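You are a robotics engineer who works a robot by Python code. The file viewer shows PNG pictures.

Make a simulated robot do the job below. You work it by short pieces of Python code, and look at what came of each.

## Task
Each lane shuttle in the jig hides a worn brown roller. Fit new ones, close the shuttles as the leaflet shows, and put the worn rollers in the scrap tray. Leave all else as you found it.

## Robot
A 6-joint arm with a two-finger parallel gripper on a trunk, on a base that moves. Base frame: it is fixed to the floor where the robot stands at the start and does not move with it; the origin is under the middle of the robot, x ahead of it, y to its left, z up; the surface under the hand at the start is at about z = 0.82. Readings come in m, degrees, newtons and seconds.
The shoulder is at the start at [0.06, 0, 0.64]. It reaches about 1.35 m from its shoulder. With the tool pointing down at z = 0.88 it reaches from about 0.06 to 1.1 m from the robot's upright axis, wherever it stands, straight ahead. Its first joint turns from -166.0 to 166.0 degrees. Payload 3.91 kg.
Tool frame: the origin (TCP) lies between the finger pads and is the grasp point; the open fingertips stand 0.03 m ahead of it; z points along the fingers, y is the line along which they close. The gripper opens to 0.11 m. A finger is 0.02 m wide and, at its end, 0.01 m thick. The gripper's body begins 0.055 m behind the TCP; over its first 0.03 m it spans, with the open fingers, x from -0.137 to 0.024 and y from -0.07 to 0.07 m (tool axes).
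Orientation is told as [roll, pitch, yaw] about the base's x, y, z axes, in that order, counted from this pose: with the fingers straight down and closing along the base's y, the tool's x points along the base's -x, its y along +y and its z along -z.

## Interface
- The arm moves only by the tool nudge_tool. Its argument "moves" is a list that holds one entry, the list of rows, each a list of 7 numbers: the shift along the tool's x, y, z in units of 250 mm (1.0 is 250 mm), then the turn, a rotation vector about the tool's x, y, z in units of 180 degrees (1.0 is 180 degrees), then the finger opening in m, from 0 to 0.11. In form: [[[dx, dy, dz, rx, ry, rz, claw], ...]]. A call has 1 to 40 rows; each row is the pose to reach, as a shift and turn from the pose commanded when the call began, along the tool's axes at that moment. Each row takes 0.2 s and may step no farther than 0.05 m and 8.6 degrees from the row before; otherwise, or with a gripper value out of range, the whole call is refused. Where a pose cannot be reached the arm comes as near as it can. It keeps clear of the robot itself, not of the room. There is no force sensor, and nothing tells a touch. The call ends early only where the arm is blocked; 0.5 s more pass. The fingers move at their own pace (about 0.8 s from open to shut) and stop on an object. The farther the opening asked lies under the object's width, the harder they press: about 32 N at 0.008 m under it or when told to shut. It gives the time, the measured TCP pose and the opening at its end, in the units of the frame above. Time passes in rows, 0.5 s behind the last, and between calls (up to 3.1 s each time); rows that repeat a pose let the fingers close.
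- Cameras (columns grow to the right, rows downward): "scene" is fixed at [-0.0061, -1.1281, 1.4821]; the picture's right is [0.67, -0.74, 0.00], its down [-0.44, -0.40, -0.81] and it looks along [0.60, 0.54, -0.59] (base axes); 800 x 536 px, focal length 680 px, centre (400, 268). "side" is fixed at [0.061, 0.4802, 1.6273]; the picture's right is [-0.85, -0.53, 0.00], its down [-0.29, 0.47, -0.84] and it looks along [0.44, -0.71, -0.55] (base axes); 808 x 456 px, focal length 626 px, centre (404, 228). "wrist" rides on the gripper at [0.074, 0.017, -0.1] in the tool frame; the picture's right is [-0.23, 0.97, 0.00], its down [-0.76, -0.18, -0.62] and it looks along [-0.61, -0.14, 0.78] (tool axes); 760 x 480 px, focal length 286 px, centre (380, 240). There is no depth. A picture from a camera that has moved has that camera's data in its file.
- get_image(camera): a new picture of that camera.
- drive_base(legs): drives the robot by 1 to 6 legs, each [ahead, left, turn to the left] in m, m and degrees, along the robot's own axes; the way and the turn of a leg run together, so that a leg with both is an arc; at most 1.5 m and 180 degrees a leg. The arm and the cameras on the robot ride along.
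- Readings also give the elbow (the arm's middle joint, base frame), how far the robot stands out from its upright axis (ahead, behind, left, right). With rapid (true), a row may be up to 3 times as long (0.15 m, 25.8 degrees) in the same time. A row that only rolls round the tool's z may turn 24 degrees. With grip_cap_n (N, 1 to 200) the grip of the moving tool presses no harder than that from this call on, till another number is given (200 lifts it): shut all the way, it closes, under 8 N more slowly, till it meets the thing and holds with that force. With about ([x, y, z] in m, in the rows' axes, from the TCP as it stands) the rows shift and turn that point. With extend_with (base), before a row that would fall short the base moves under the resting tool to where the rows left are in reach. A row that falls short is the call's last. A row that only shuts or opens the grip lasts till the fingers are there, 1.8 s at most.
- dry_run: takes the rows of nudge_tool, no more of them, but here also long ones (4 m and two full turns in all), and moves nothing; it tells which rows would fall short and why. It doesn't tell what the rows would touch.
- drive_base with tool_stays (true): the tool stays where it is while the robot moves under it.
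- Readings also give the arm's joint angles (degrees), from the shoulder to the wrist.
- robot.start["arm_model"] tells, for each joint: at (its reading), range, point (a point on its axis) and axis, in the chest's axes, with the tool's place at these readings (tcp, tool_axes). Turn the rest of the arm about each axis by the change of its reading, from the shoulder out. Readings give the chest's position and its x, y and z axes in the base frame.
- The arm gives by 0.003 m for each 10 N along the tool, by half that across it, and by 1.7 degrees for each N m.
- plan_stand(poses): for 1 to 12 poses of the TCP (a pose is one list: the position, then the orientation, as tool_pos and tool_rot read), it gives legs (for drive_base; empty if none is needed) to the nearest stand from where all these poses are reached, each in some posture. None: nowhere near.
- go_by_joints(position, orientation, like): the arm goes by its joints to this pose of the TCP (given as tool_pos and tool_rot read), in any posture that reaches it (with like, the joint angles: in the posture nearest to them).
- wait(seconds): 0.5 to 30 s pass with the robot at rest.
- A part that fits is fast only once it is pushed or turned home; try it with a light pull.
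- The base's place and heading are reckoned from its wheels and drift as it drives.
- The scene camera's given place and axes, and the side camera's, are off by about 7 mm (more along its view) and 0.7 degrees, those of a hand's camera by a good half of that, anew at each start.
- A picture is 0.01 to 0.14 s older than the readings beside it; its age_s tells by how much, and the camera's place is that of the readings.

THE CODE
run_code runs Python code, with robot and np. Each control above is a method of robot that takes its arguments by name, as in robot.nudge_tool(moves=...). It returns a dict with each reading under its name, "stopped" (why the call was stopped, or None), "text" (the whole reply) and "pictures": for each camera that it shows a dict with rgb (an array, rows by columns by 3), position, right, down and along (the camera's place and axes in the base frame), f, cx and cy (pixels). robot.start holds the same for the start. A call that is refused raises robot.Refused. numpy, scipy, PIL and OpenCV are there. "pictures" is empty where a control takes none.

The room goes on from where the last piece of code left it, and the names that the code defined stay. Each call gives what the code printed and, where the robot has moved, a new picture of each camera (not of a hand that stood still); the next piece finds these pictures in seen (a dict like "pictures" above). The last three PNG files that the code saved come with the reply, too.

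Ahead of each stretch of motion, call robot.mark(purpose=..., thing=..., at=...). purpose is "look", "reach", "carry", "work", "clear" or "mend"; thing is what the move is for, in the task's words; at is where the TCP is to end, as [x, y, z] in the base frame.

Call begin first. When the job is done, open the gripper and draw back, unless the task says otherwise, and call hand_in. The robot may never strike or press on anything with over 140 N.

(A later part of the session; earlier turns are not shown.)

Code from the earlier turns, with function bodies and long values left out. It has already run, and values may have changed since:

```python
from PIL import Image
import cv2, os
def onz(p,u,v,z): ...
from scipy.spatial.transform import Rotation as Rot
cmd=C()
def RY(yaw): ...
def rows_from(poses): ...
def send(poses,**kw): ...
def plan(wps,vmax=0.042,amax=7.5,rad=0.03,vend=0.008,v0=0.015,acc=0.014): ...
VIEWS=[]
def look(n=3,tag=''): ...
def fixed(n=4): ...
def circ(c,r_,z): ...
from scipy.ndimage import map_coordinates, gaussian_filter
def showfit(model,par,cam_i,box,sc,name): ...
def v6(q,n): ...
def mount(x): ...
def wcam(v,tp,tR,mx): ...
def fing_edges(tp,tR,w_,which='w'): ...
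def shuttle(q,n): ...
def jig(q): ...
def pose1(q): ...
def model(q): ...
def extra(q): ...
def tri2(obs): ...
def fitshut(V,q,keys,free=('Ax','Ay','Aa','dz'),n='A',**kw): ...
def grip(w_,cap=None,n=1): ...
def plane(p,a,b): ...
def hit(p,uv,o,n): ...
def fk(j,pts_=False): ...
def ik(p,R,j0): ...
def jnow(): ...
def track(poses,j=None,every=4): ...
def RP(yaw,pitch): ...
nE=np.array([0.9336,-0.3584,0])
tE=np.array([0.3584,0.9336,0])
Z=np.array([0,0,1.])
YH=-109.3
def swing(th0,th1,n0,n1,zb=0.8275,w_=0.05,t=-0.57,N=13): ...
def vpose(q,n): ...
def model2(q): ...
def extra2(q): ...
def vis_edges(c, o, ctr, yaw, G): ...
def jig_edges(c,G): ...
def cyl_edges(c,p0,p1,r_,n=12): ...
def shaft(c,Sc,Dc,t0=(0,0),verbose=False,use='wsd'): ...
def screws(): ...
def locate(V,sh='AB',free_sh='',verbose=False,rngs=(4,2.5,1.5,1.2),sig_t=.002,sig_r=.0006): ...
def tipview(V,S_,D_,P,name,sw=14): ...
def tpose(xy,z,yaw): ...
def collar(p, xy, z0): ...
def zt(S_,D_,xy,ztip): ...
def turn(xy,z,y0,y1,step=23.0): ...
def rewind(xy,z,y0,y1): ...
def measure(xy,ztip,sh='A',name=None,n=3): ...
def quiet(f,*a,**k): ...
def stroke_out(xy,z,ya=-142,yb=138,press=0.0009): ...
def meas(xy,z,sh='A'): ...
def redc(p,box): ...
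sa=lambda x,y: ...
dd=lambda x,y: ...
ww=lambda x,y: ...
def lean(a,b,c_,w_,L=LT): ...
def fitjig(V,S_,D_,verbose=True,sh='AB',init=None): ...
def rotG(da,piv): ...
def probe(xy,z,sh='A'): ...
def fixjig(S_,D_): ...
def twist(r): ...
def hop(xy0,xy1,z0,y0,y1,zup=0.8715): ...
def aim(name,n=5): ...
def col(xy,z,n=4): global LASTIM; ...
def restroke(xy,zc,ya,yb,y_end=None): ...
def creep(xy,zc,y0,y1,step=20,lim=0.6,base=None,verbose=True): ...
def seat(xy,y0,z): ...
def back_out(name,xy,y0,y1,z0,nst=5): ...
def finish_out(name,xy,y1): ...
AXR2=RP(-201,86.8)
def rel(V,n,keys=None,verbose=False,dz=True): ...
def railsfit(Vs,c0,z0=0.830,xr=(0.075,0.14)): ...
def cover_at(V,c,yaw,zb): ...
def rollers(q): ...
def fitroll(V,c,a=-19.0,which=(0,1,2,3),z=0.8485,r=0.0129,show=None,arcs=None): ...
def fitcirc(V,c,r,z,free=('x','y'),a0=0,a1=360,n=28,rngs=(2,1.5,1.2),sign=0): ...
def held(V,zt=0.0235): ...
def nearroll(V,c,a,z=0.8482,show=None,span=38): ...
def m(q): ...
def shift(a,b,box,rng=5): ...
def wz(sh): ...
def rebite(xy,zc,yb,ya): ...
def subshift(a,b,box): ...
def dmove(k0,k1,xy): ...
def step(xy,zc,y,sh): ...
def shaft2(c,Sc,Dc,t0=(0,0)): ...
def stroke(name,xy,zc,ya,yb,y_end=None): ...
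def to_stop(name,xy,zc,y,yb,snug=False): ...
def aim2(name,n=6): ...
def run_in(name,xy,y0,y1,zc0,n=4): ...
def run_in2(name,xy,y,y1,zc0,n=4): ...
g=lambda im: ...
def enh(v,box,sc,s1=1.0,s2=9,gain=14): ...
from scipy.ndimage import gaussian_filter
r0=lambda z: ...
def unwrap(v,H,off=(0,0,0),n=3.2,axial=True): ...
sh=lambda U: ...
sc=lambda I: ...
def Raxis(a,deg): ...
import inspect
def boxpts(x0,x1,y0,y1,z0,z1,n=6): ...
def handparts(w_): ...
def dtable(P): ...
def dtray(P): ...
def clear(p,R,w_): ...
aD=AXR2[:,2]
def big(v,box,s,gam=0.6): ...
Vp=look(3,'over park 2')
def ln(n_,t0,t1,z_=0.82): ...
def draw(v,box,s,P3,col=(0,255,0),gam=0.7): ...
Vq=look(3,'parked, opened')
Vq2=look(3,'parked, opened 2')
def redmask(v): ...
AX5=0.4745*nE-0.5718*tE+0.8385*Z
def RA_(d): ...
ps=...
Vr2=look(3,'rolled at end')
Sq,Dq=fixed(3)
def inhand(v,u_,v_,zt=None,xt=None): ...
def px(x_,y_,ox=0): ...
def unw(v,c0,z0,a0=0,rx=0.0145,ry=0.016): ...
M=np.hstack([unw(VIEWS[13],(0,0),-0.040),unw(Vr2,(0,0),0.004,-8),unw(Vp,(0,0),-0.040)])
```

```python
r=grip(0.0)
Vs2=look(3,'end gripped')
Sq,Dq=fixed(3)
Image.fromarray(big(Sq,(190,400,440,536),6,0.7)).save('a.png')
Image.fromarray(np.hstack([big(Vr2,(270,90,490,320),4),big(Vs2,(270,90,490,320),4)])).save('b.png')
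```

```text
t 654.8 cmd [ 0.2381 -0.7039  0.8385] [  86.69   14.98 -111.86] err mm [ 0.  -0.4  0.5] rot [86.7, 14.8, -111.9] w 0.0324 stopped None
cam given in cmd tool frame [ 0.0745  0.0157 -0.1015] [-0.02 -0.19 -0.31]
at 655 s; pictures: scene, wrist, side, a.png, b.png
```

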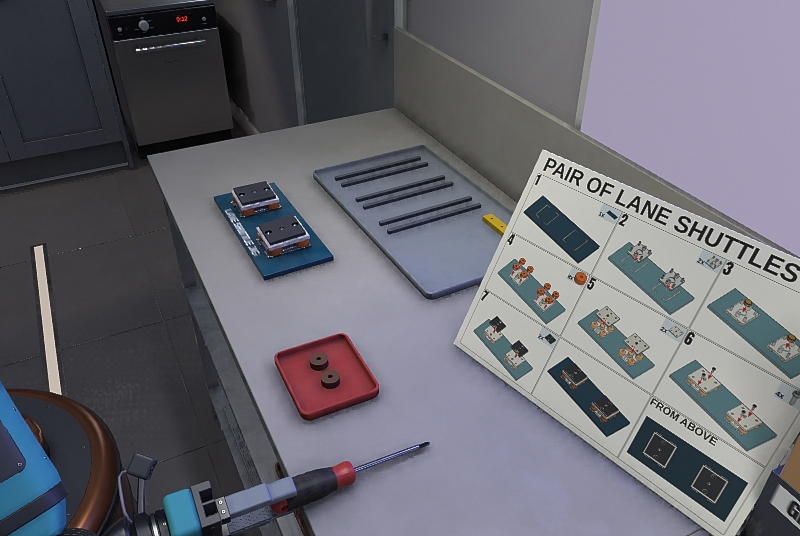

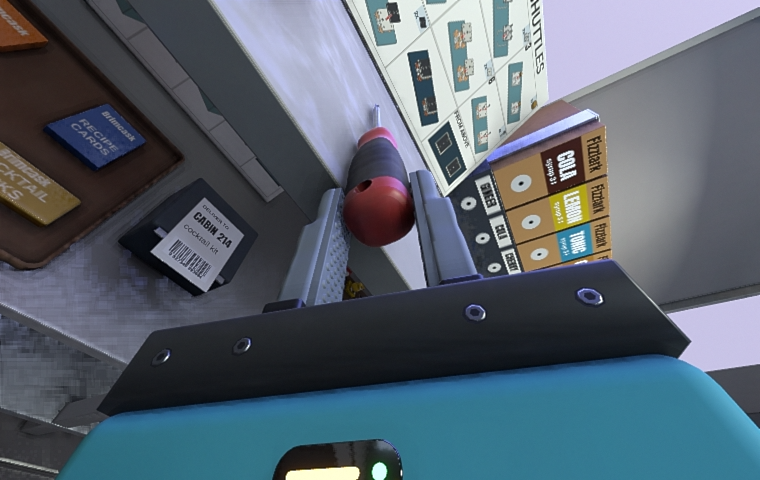

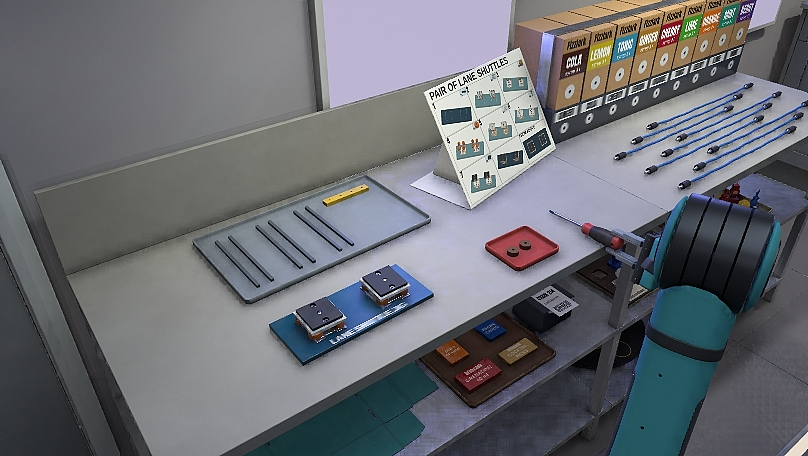

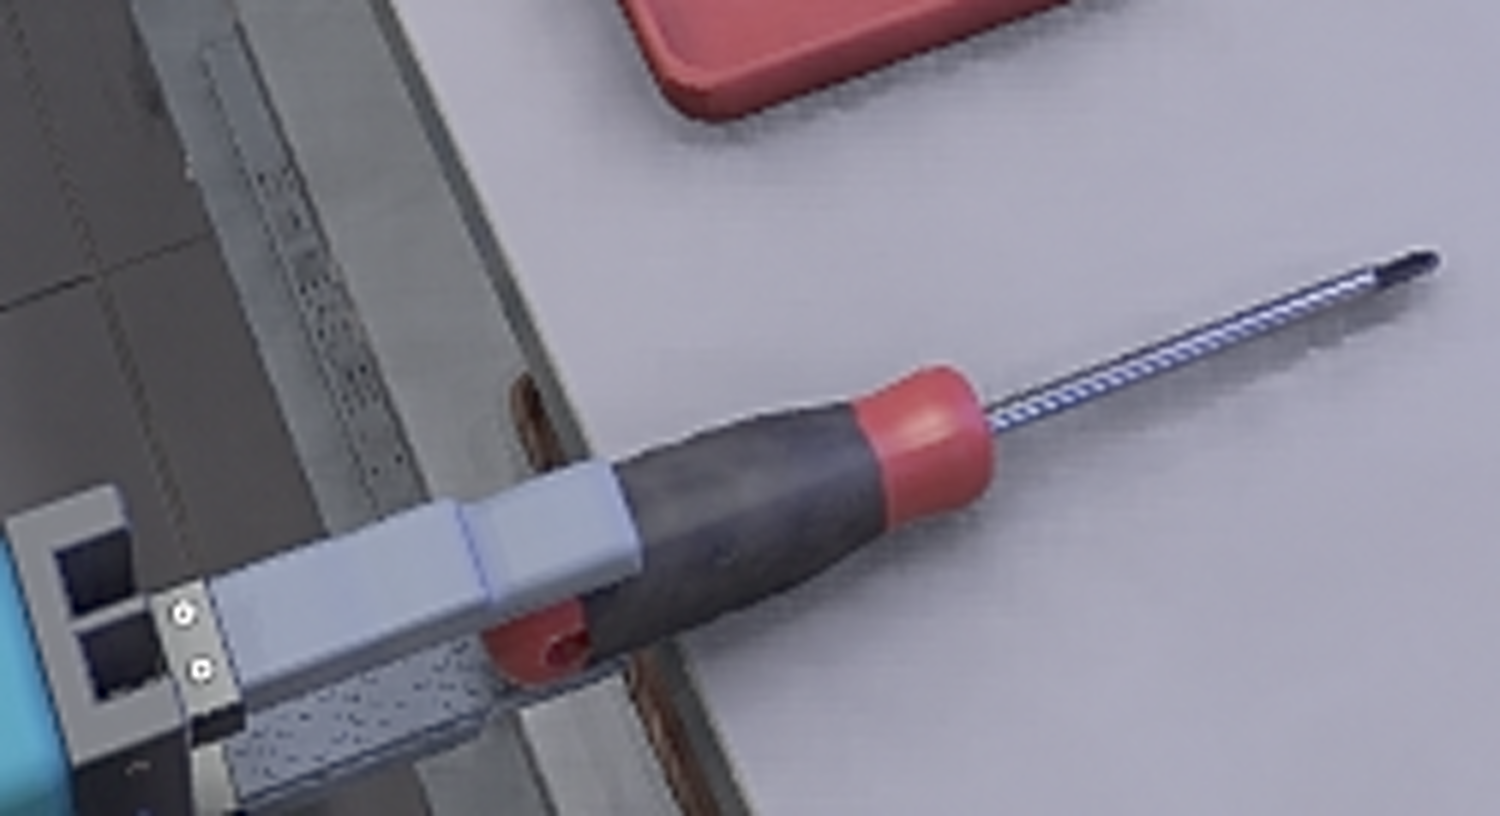

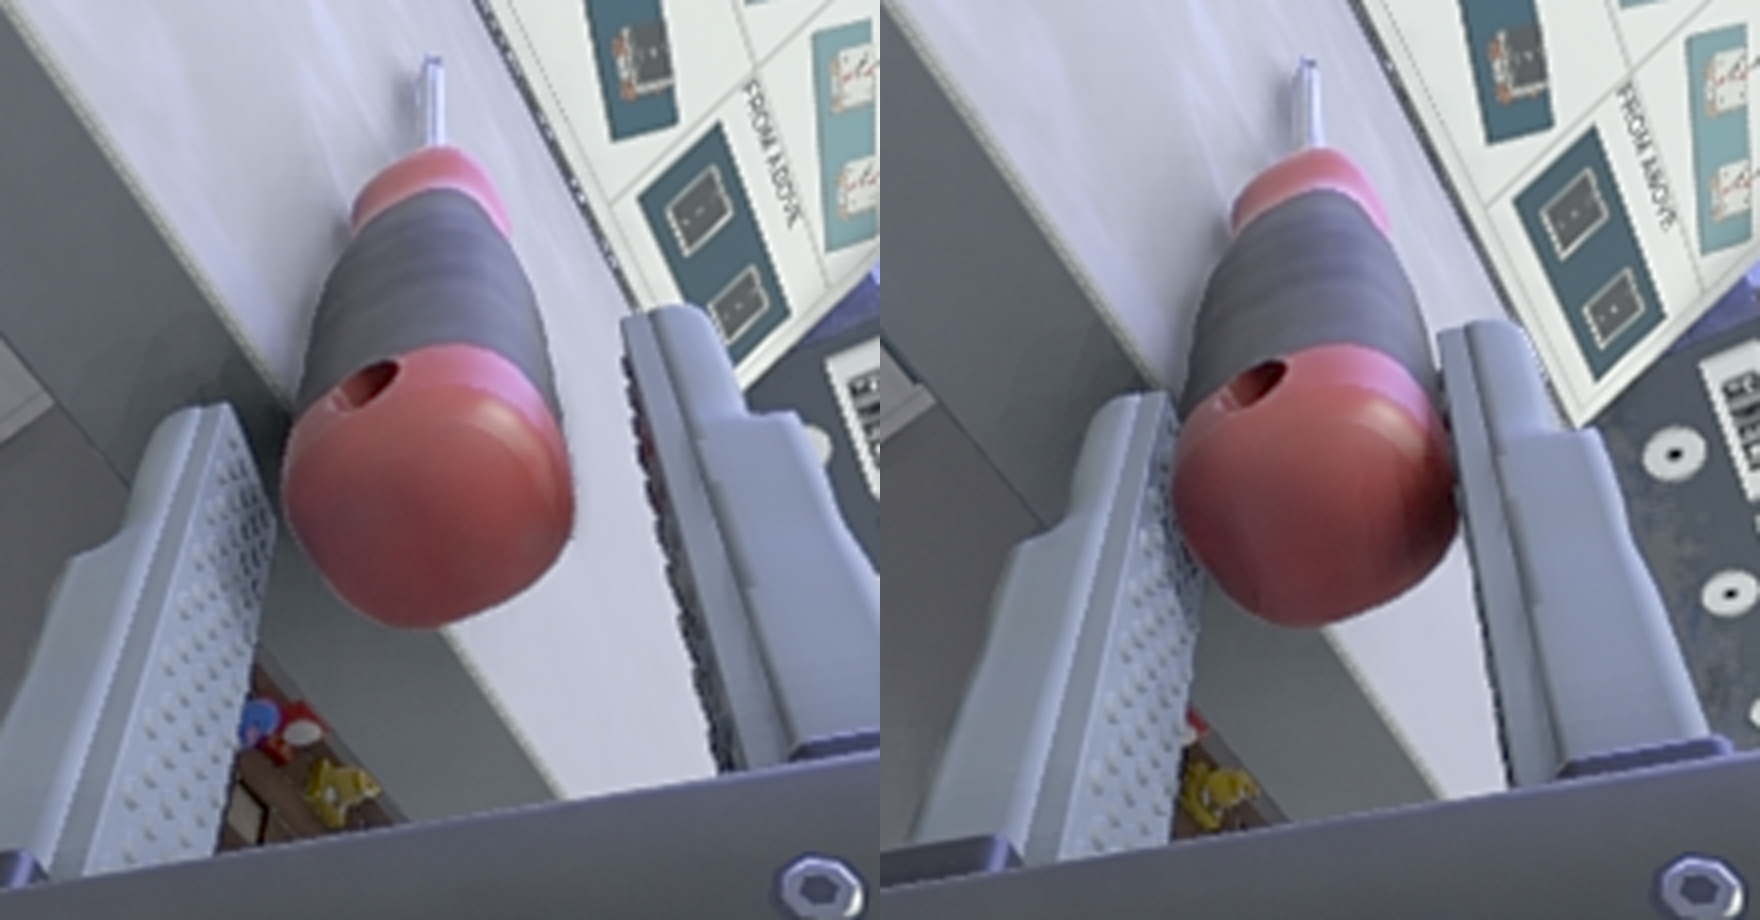

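```python
AX6=0.4805*nE-0.5718*tE+0.8362*Z
U_=AX5+0.0035*Z
ps=[(U_,RA_(-69),0.0),(U_,RA_(-50),0.0),(U_,RA_(-28),0.0),(U_,RA_(-7),0.0),(AX6+0.0035*Z-0.001*nE,RA_(1),0.0),(AX6,RA_(5),0.0)]
print([min(clear(p_,R_,0.033).values()) for p_,R_,w_ in ps])
robot.mark(purpose='mend', thing='screwdriver', at=[float(x) for x in AX6])
r=send(ps)
Vt=look(3,'rolled back')
Sq,Dq=fixed(3)
Image.fromarray(big(Sq,(190,400,440,536),6,0.7)).save('a.png')
Image.fromarray(np.hstack([big(Vs2,(270,90,490,320),4),big(Vt,(270,90,490,320),4)])).save('b.png')
```

```text
[np.float64(9.6), np.float64(9.6), np.float64(9.6), np.float64(11.7), np.float64(8.6), np.float64(3.9)]
t 656.5 cmd [ 0.2437 -0.706   0.8362] [-57.32  84.07 101.54] err mm [1.4 1.6 0.1] rot [-54.2, 84.1, 104.5] w 0.0324 stopped None
cam given in cmd tool frame [ 0.0745  0.0163 -0.0997] [ 0.08 -0.32 -0.2 ]
at 656 s; pictures: scene, wrist, side, a.png, b.png
```

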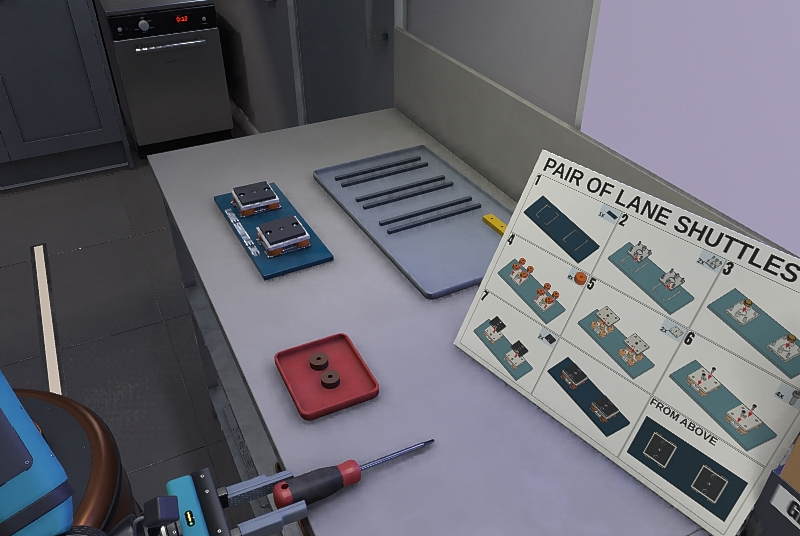

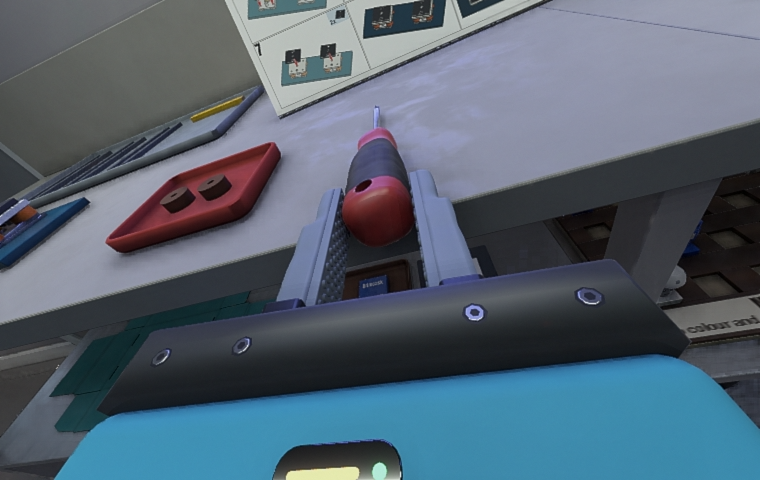

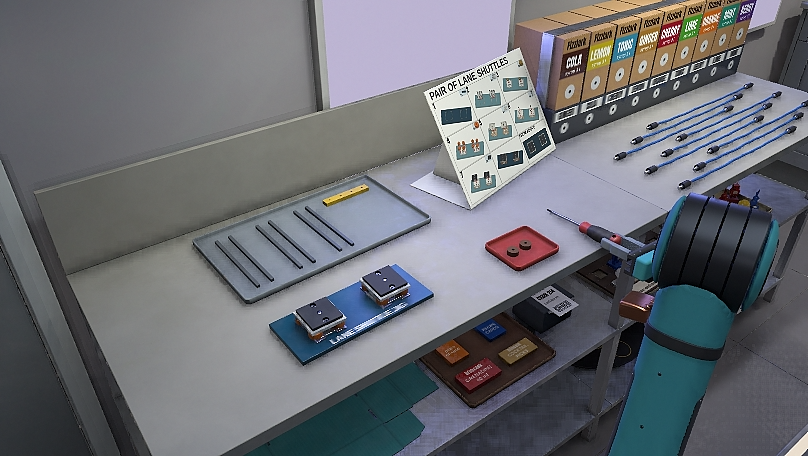

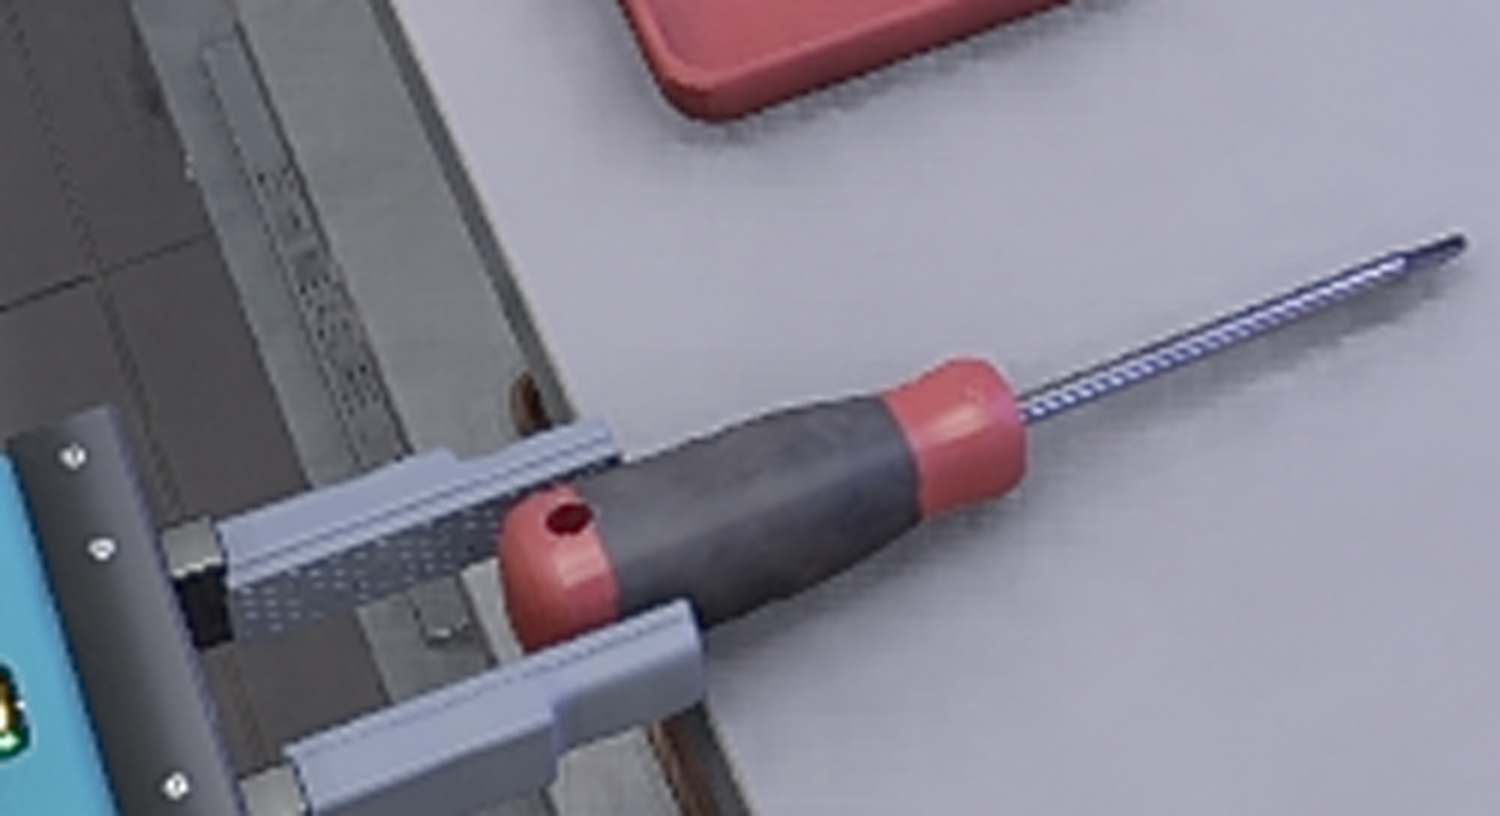

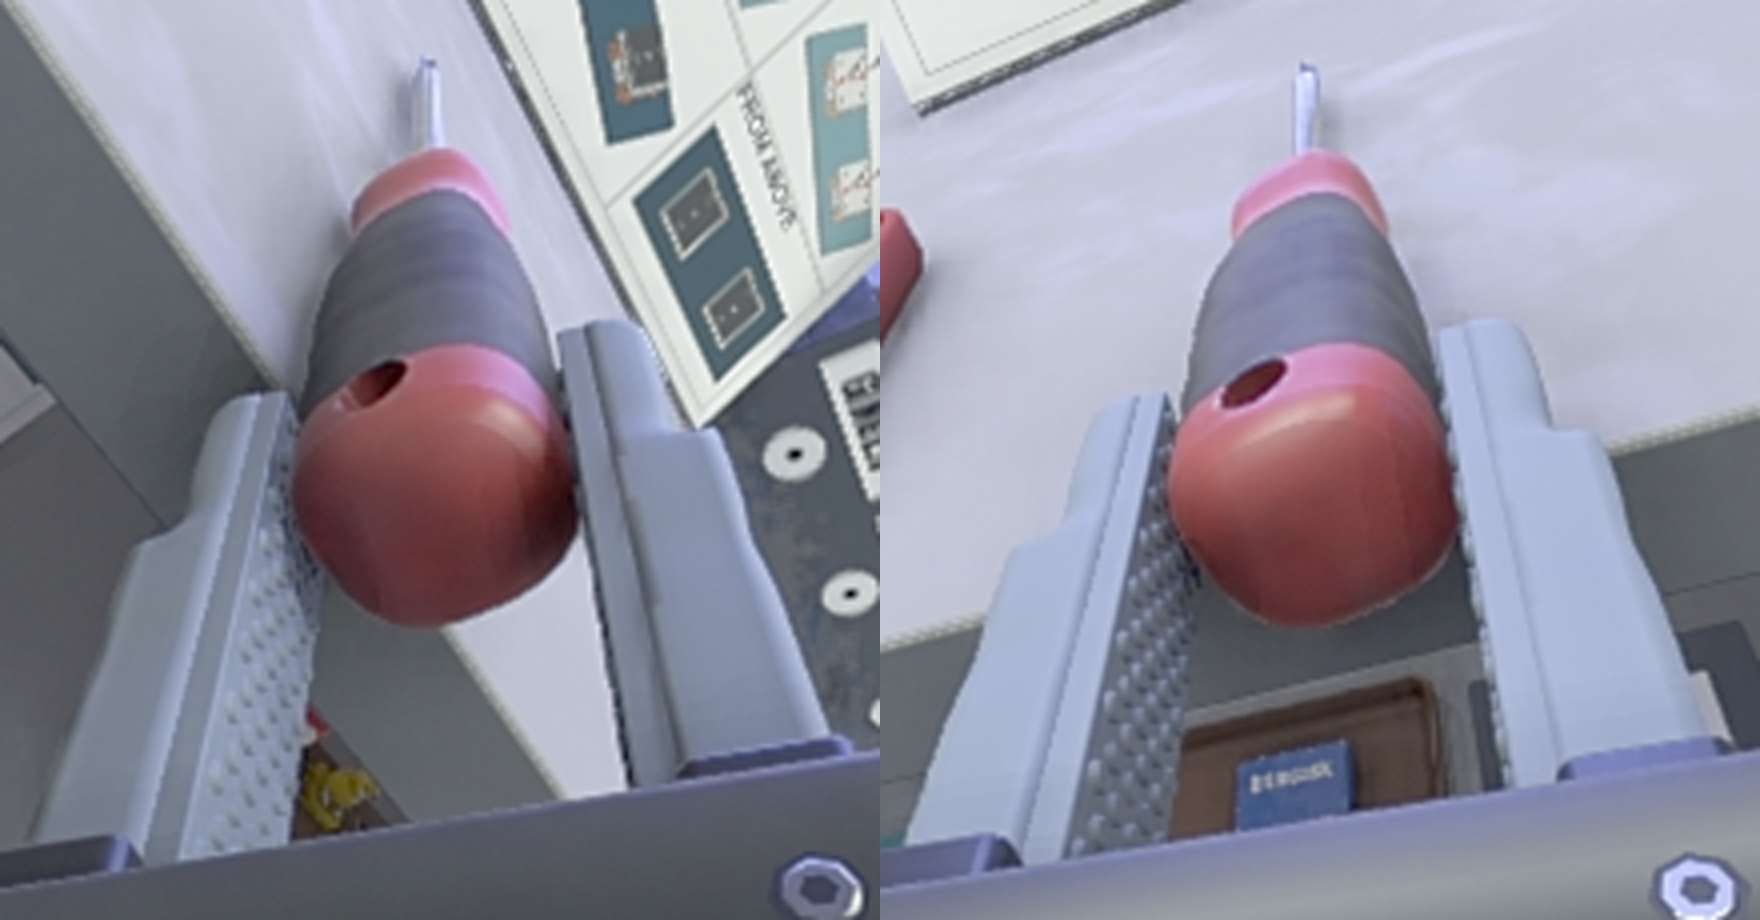

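```python
NG=0.5316; TG=-0.5708
ps=[(AX6,RA_(5),0.044)]
N_=13
for i in range(1,N_+1):
    s_=i/N_
    ss=s_ if i<N_-1 else s_
    th=86.8*(1-np.interp(i,[0,1,N_-1,N_],[0,0.06,0.96,1.0]))
    R_=Raxis(aD,5*max(0,1-i/3))@RP(-201,th)
    f_=1-th/86.8
    tipc=(0.5105+(NG-0.5105)*f_)*nE+(-0.5718+(TG+0.5718)*f_)*tE+(0.825+0.011*np.sin(np.radians(th)))*Z
    ps.append((tipc-0.03*R_[:,2],R_,0.054))
for p_,R_,w_ in ps:
    c_=clear(p_,R_,w_); print(np.round(p_,4),min(c_.values()),min(c_,key=c_.get))
track(ps,every=3)
rows=np.array(rows_from(ps)); rows=rows[0] if rows.ndim==3 else rows
Rs=[cmd.R]+[q_[1] for q_ in ps]
print(np.round([np.degrees(Rot.from_matrix(a_.T@b_).magnitude()) for a_,b_ in zip(Rs[:-1],Rs[1:])],1))
psS=ps
```

```text
[ 0.2437 -0.706   0.8362] 3.7 tipR
[ 0.2451 -0.7067  0.8403] 4.8 tipR
[ 0.2475 -0.7075  0.8436] 5.4 tipR
[ 0.2503 -0.7084  0.8467] 6.1 tipL
[ 0.2535 -0.7095  0.8494] 5.9 tipR
[ 0.257  -0.7108  0.8518] 5.8 tipL
[ 0.2609 -0.7122  0.8537] 5.7 tipL
[ 0.2651 -0.7137  0.8552] 5.6 tipL
[ 0.2696 -0.7153  0.8563] 5.5 tipL
[ 0.2743 -0.717   0.8568] 5.4 tipL
[ 0.2791 -0.7188  0.8569] 5.3 tipL
[ 0.2841 -0.7206  0.8565] 5.2 tipL
[ 0.2892 -0.7225  0.8556] 5.1 tipL
[ 0.2917 -0.7234  0.855 ] 5.0 tipL
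0 [ 0.244 -0.706  0.836] [ 91.  16. 118. 102.  73.  49.] dj 0 
3 [ 0.25  -0.708  0.847] [ 89.  12. 114.  83.  59.  60.] dj 8 
6 [ 0.261 -0.712  0.854] [ 85.  11. 107.  54.  52.  85.] dj 10 
9 [ 0.274 -0.717  0.857] [ 79.  13. 100.  25.  57. 110.] dj 9 
12 [ 0.289 -0.723  0.856] [ 73.  17.  92.   3.  69. 127.] dj 7 
13 [ 0.292 -0.723  0.855] [ 72.  18.  91.   0.  71. 129.] dj 3 
[0.  5.5 7.3 7.3 7.1 7.1 7.1 7.1 7.1 7.1 7.1 7.1 7.1 3.5]
at 656 s; pictures: none, as the robot has not moved
```

```python
robot.mark(purpose='reach', thing='screwdriver', at=[float(x) for x in psS[-1][0]])
r=send(psS)
Vu=look(3,'over handle again')
Image.fromarray(np.hstack([big(Vu,(260,0,520,330),3),big(VIEWS[10],(260,0,520,330),3)])).save('b.png')
```

```text
t 660.0 cmd [ 0.2917 -0.7234  0.855 ] [  0.   0. 159.] err mm [ 0.2 -1.3  0.6] rot [0.0, 0.0, 158.9] w 0.0539 stopped None
cam given in cmd tool frame [ 0.0731  0.0172 -0.1002] [ 0.13 -0.12 -0.07]
at 660 s; pictures: scene, wrist, side, b.png
```

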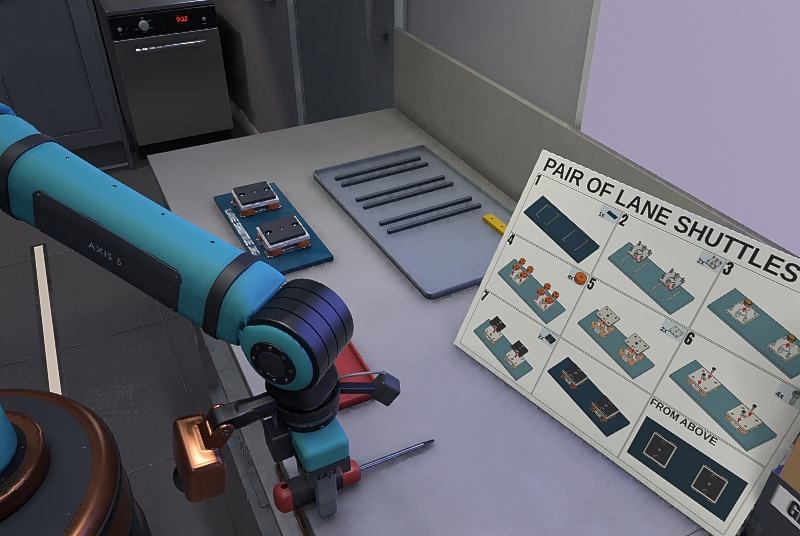

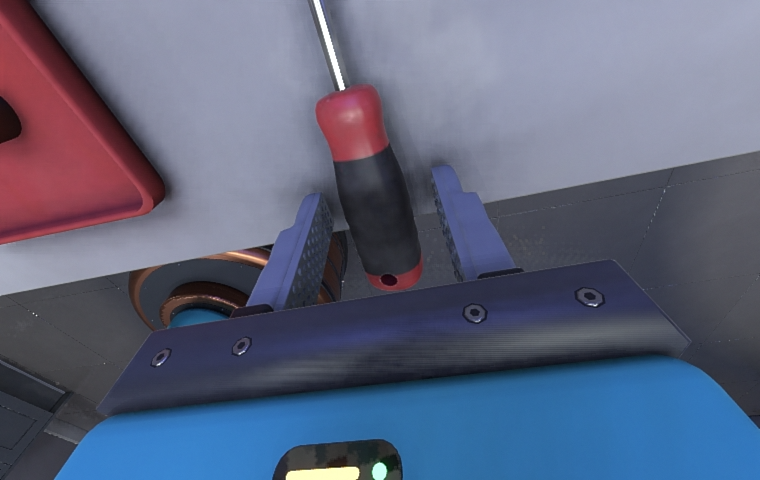

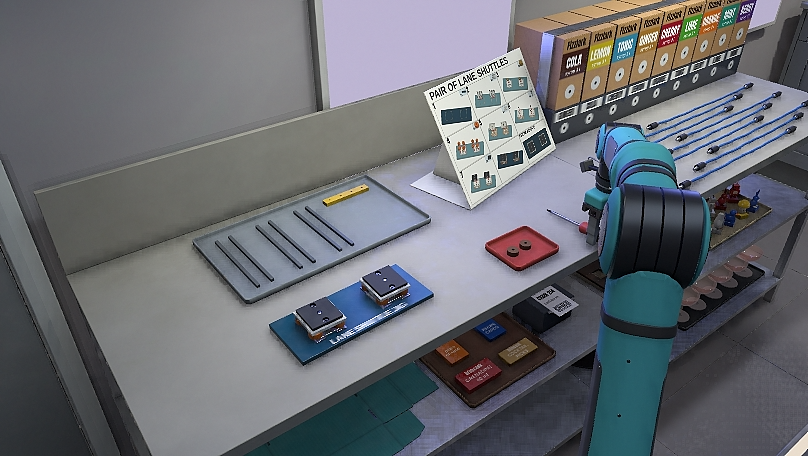

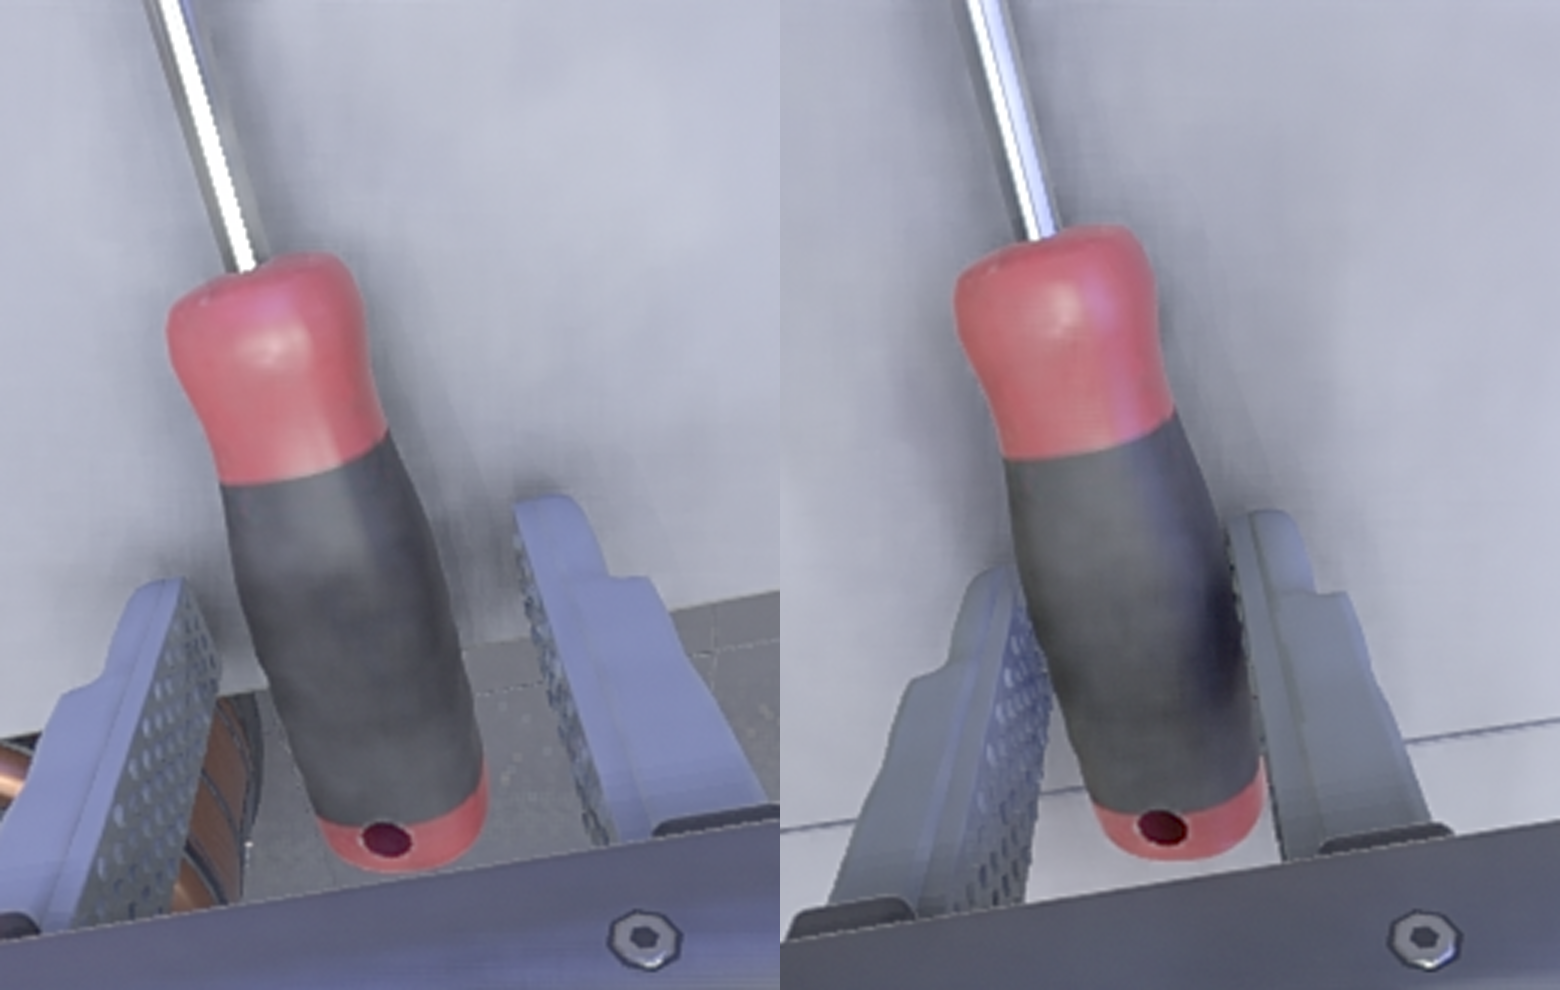

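```python
r=grip(0.0)
LR=np.ravel(onz(VIEWS[9],646,218,0.82)); LL=np.array([0.597,-0.677,0.82]); print(LR)
HM=np.array([0.3885,-0.9543,0.8552])
p0_=cmd.p.copy()
psH=plan([(p0_+0.022*Z+np.array([0.002,-0.008,0]),RY(-199),0),(HM+0.022*Z+np.array([-0.002,0.008,0]),RY(YH-2),0),(HM+0.004*Z,RY(YH),0),(HM,RY(YH),0)],rad=0.012,vmax=0.03,amax=8,vend=0.004,v0=0.008)
e_=(LR-LL)[:2]; e_/=np.linalg.norm(e_); nn=np.array([-e_[1],e_[0]])
for p_,R_,w_ in psH:
    tipp=p_+R_@np.array([0.156,0,0.028])
    print(np.round(p_,4),np.round(tipp,3),'to leaflet',round(float(-(tipp-LL)[:2]@nn),3),min(clear(p_,R_,0.033).values()))
track(psH,every=4)
```

```text
t 660.5 cmd [ 0.2917 -0.7234  0.855 ] [  0.   0. 159.] err mm [ 0.5 -1.4  1. ] rot [-0.1, -0.1, 158.9] w 0.033 stopped None
[ 0.5374 -1.1022  0.82  ]
[ 0.293  -0.7285  0.8687] [ 0.44  -0.781  0.841] to leaflet 0.141 18.7
[ 0.2993 -0.7444  0.877 ] [ 0.451 -0.781  0.849] to leaflet 0.13 27.0
[ 0.3077 -0.7638  0.877 ] [ 0.463 -0.78   0.849] to leaflet 0.119 27.0
[ 0.3161 -0.7832  0.877 ] [ 0.472 -0.777  0.849] to leaflet 0.11 27.0
[ 0.3244 -0.8026  0.8771] [ 0.478 -0.775  0.849] to leaflet 0.104 27.1
[ 0.3328 -0.8219  0.8771] [ 0.481 -0.774  0.849] to leaflet 0.101 27.1
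[ 0.3412 -0.8413  0.8771] [ 0.482 -0.773  0.849] to leaflet 0.101 27.1
[ 0.3495 -0.8607  0.8771] [ 0.479 -0.774  0.849] to leaflet 0.103 27.1
[ 0.3579 -0.8801  0.8771] [ 0.474 -0.776  0.849] to leaflet 0.108 27.1
[ 0.3663 -0.8994  0.8772] [ 0.467 -0.781  0.849] to leaflet 0.114 27.2
[ 0.3746 -0.9188  0.8772] [ 0.458 -0.787  0.849] to leaflet 0.122 27.2
[ 0.3829 -0.938   0.8771] [ 0.448 -0.796  0.849] to leaflet 0.131 27.1
[ 0.3878 -0.9515  0.8655] [ 0.441 -0.805  0.837] to leaflet 0.137 15.5
[ 0.3885 -0.9543  0.8552] [ 0.44  -0.807  0.827] to leaflet 0.137 5.2
0 [ 0.293 -0.728  0.869] [ 72.  18.  89.   0.  73. 127.] dj 2 
4 [ 0.324 -0.803  0.877] [72. 26. 76.  0. 78. 98.] dj 8 
8 [ 0.358 -0.88   0.877] [71. 35. 61.  0. 84. 67.] dj 8 
12 [ 0.388 -0.952  0.865] [71. 46. 43.  0. 91. 39.] dj 5 
13 [ 0.388 -0.954  0.855] [71. 47. 43.  0. 90. 38.] dj 1
at 661 s; pictures: scene, wrist, side
```

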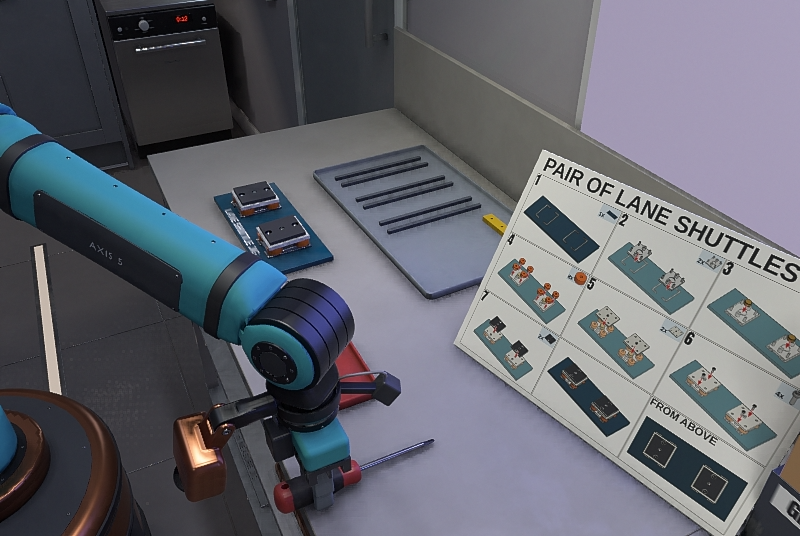

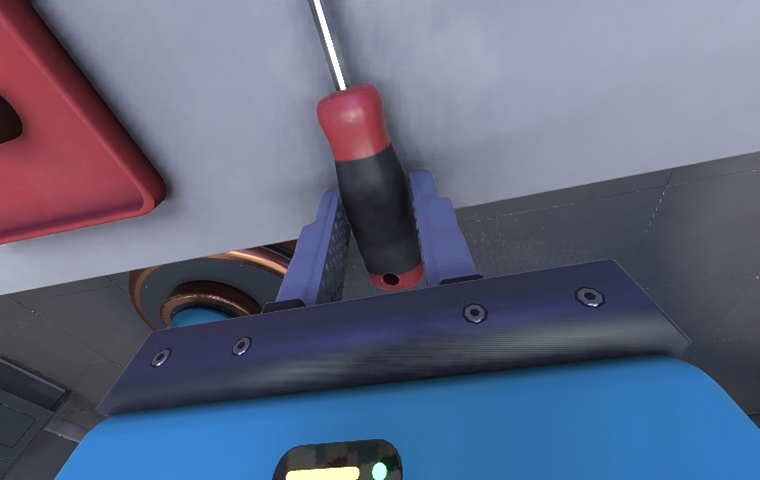

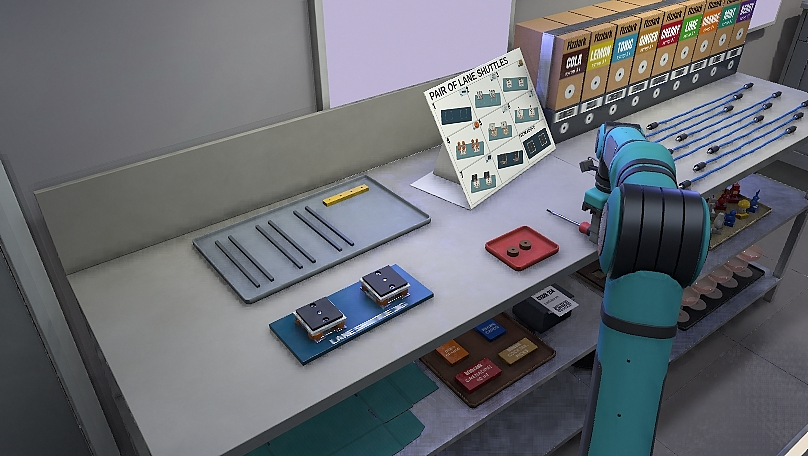

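```python
psH2=psH[:-1]+[(HM+0.003*Z,RY(YH),0.0),psH[-1]]
robot.mark(purpose='carry', thing='screwdriver', at=[float(x) for x in HM])
r=send(psH2)
Vv=look(3,'driver home')
Image.fromarray(np.hstack([np.asarray(Vv['rgb']).astype(np.uint8),np.asarray(VIEWS[10]['rgb']).astype(np.uint8)])).save('b.png')
```

```text
t 663.9 cmd [ 0.3885 -0.9543  0.8552] [   0.     0.  -109.3] err mm [1.  0.2 0.6] rot [0.2, -0.1, -109.3] w 0.033 stopped None
cam given in cmd tool frame [ 0.0739  0.0174 -0.0999] [-0.04 -0.2  -0.01]
at 664 s; pictures: scene, wrist, side, b.png
```

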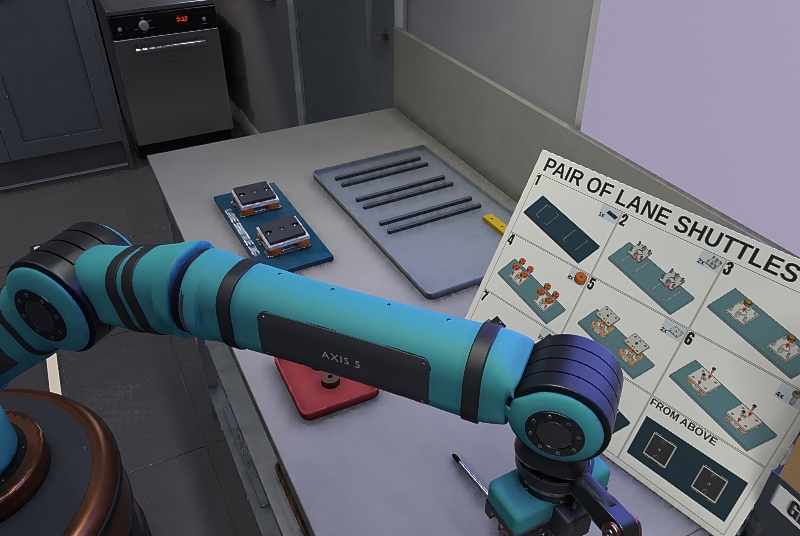

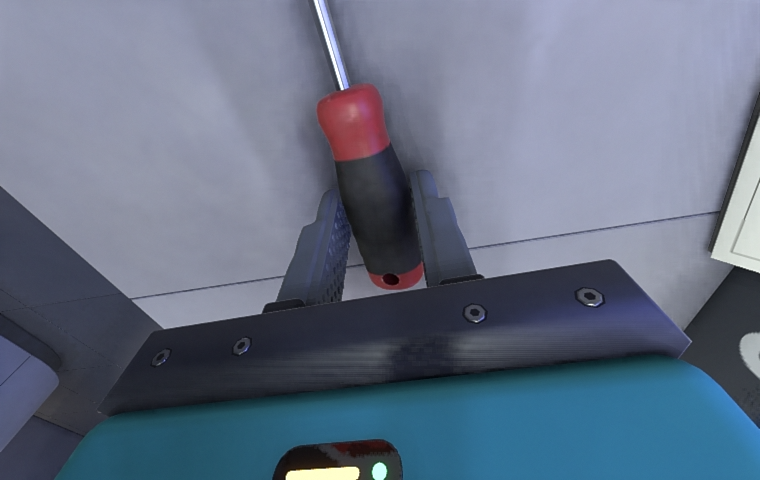

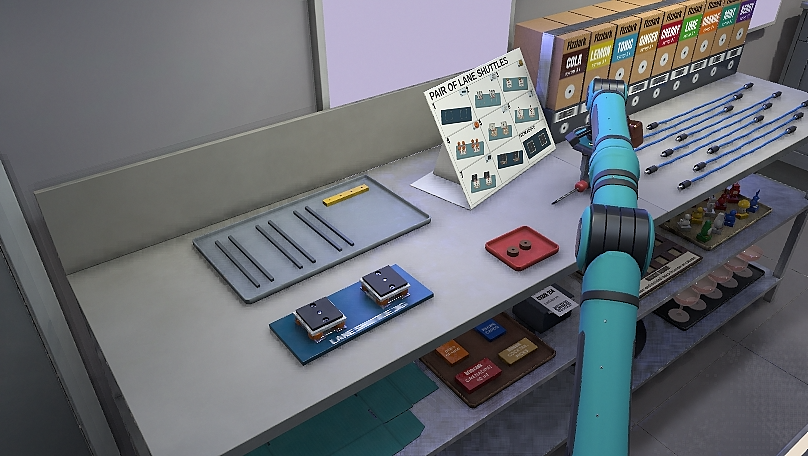

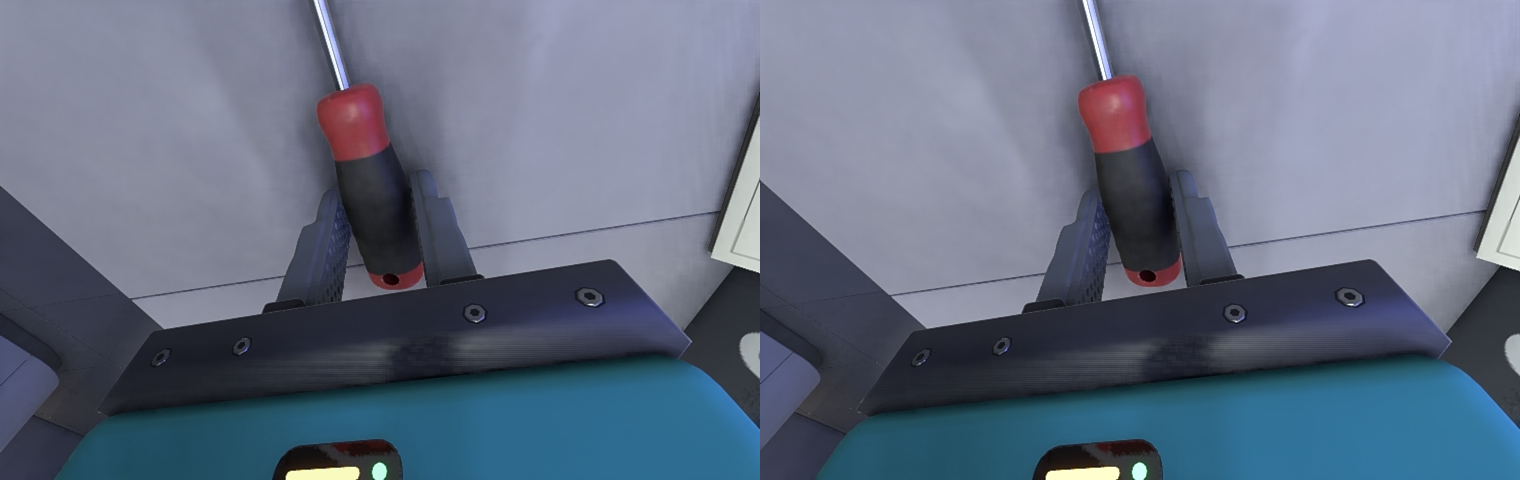

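```python
END=np.array([0.33,-0.82,1.03])
robot.mark(purpose='clear', thing='screwdriver', at=[float(x) for x in END])
ps=[(HM,RY(YH),0.06)]+plan([(HM+0.06*Z,RY(YH),0.08),(END,RY(YH),0.09)],rad=0.03,vmax=0.04,v0=0.015,vend=0.012)
ps=[(p_,R_,max(w_,0.06)) for p_,R_,w_ in ps]
r=send(ps)
Ve=look(3,'end')
Se,De=fixed(6)
```

```text
t 666.8 cmd [ 0.33 -0.82  1.03] [   0.     0.  -109.3] err mm [0.3 1.3 1.3] rot [-0.1, -0.1, -109.4] w 0.09 stopped None
cam given in cmd tool frame [ 0.0754  0.0174 -0.1002] [ 0.13 -0.25  0.04]
at 667 s; pictures: scene, wrist, side
```

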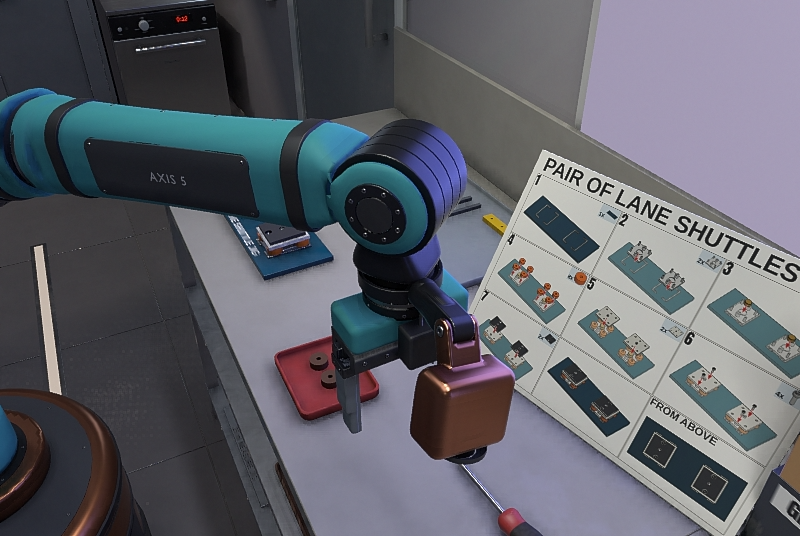

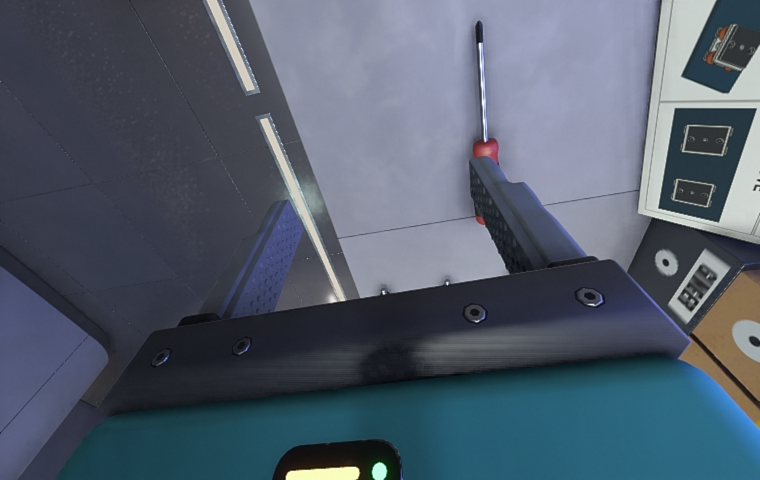

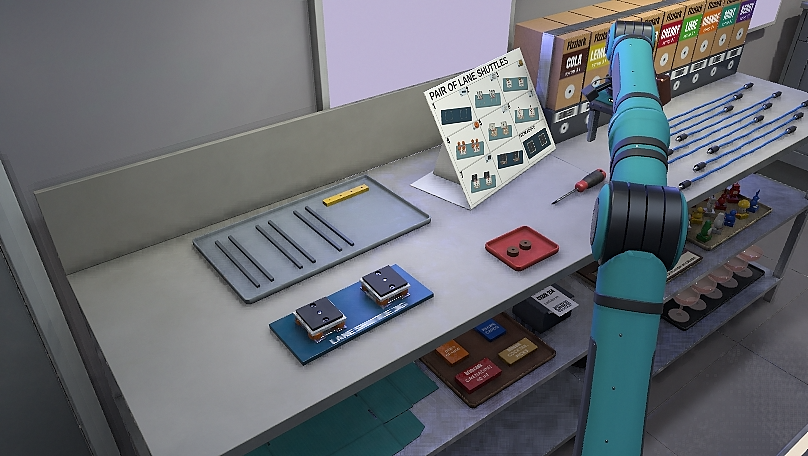

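```python
S0_=robot.start['pictures']['scene']; D0_=robot.start['pictures']['side']
M=np.vstack([np.hstack([big(D0_,(265,250,440,370),5,0.8),big(De,(265,250,440,370),5,0.8)]),
             np.hstack([big(S0_,(185,170,360,290),5,0.8),big(Sq,(185,170,360,290),5,0.8)])])
Image.fromarray(M).save('a.png')
Image.fromarray(np.vstack([big(D0_,(0,0,808,456),1.6,0.9),big(De,(0,0,808,456),1.6,0.9)])).save('b.png')
a_=np.asarray(S0_['rgb']).astype(np.float32); b_=np.asarray(Sq['rgb']).astype(np.float32)
c_=np.asarray(D0_['rgb']).astype(np.float32); d_=np.asarray(De['rgb']).astype(np.float32)
df1=np.abs(gaussian_filter(a_-b_,(1,1,0))).max(2); df2=np.abs(gaussian_filter(c_-d_,(1,1,0))).max(2)
Image.fromarray((np.vstack([df1,df2[:,:800]])*4).clip(0,255).astype(np.uint8)).save('c.png')
```

```text
at 667 s; pictures: a.png, b.png, c.png
```

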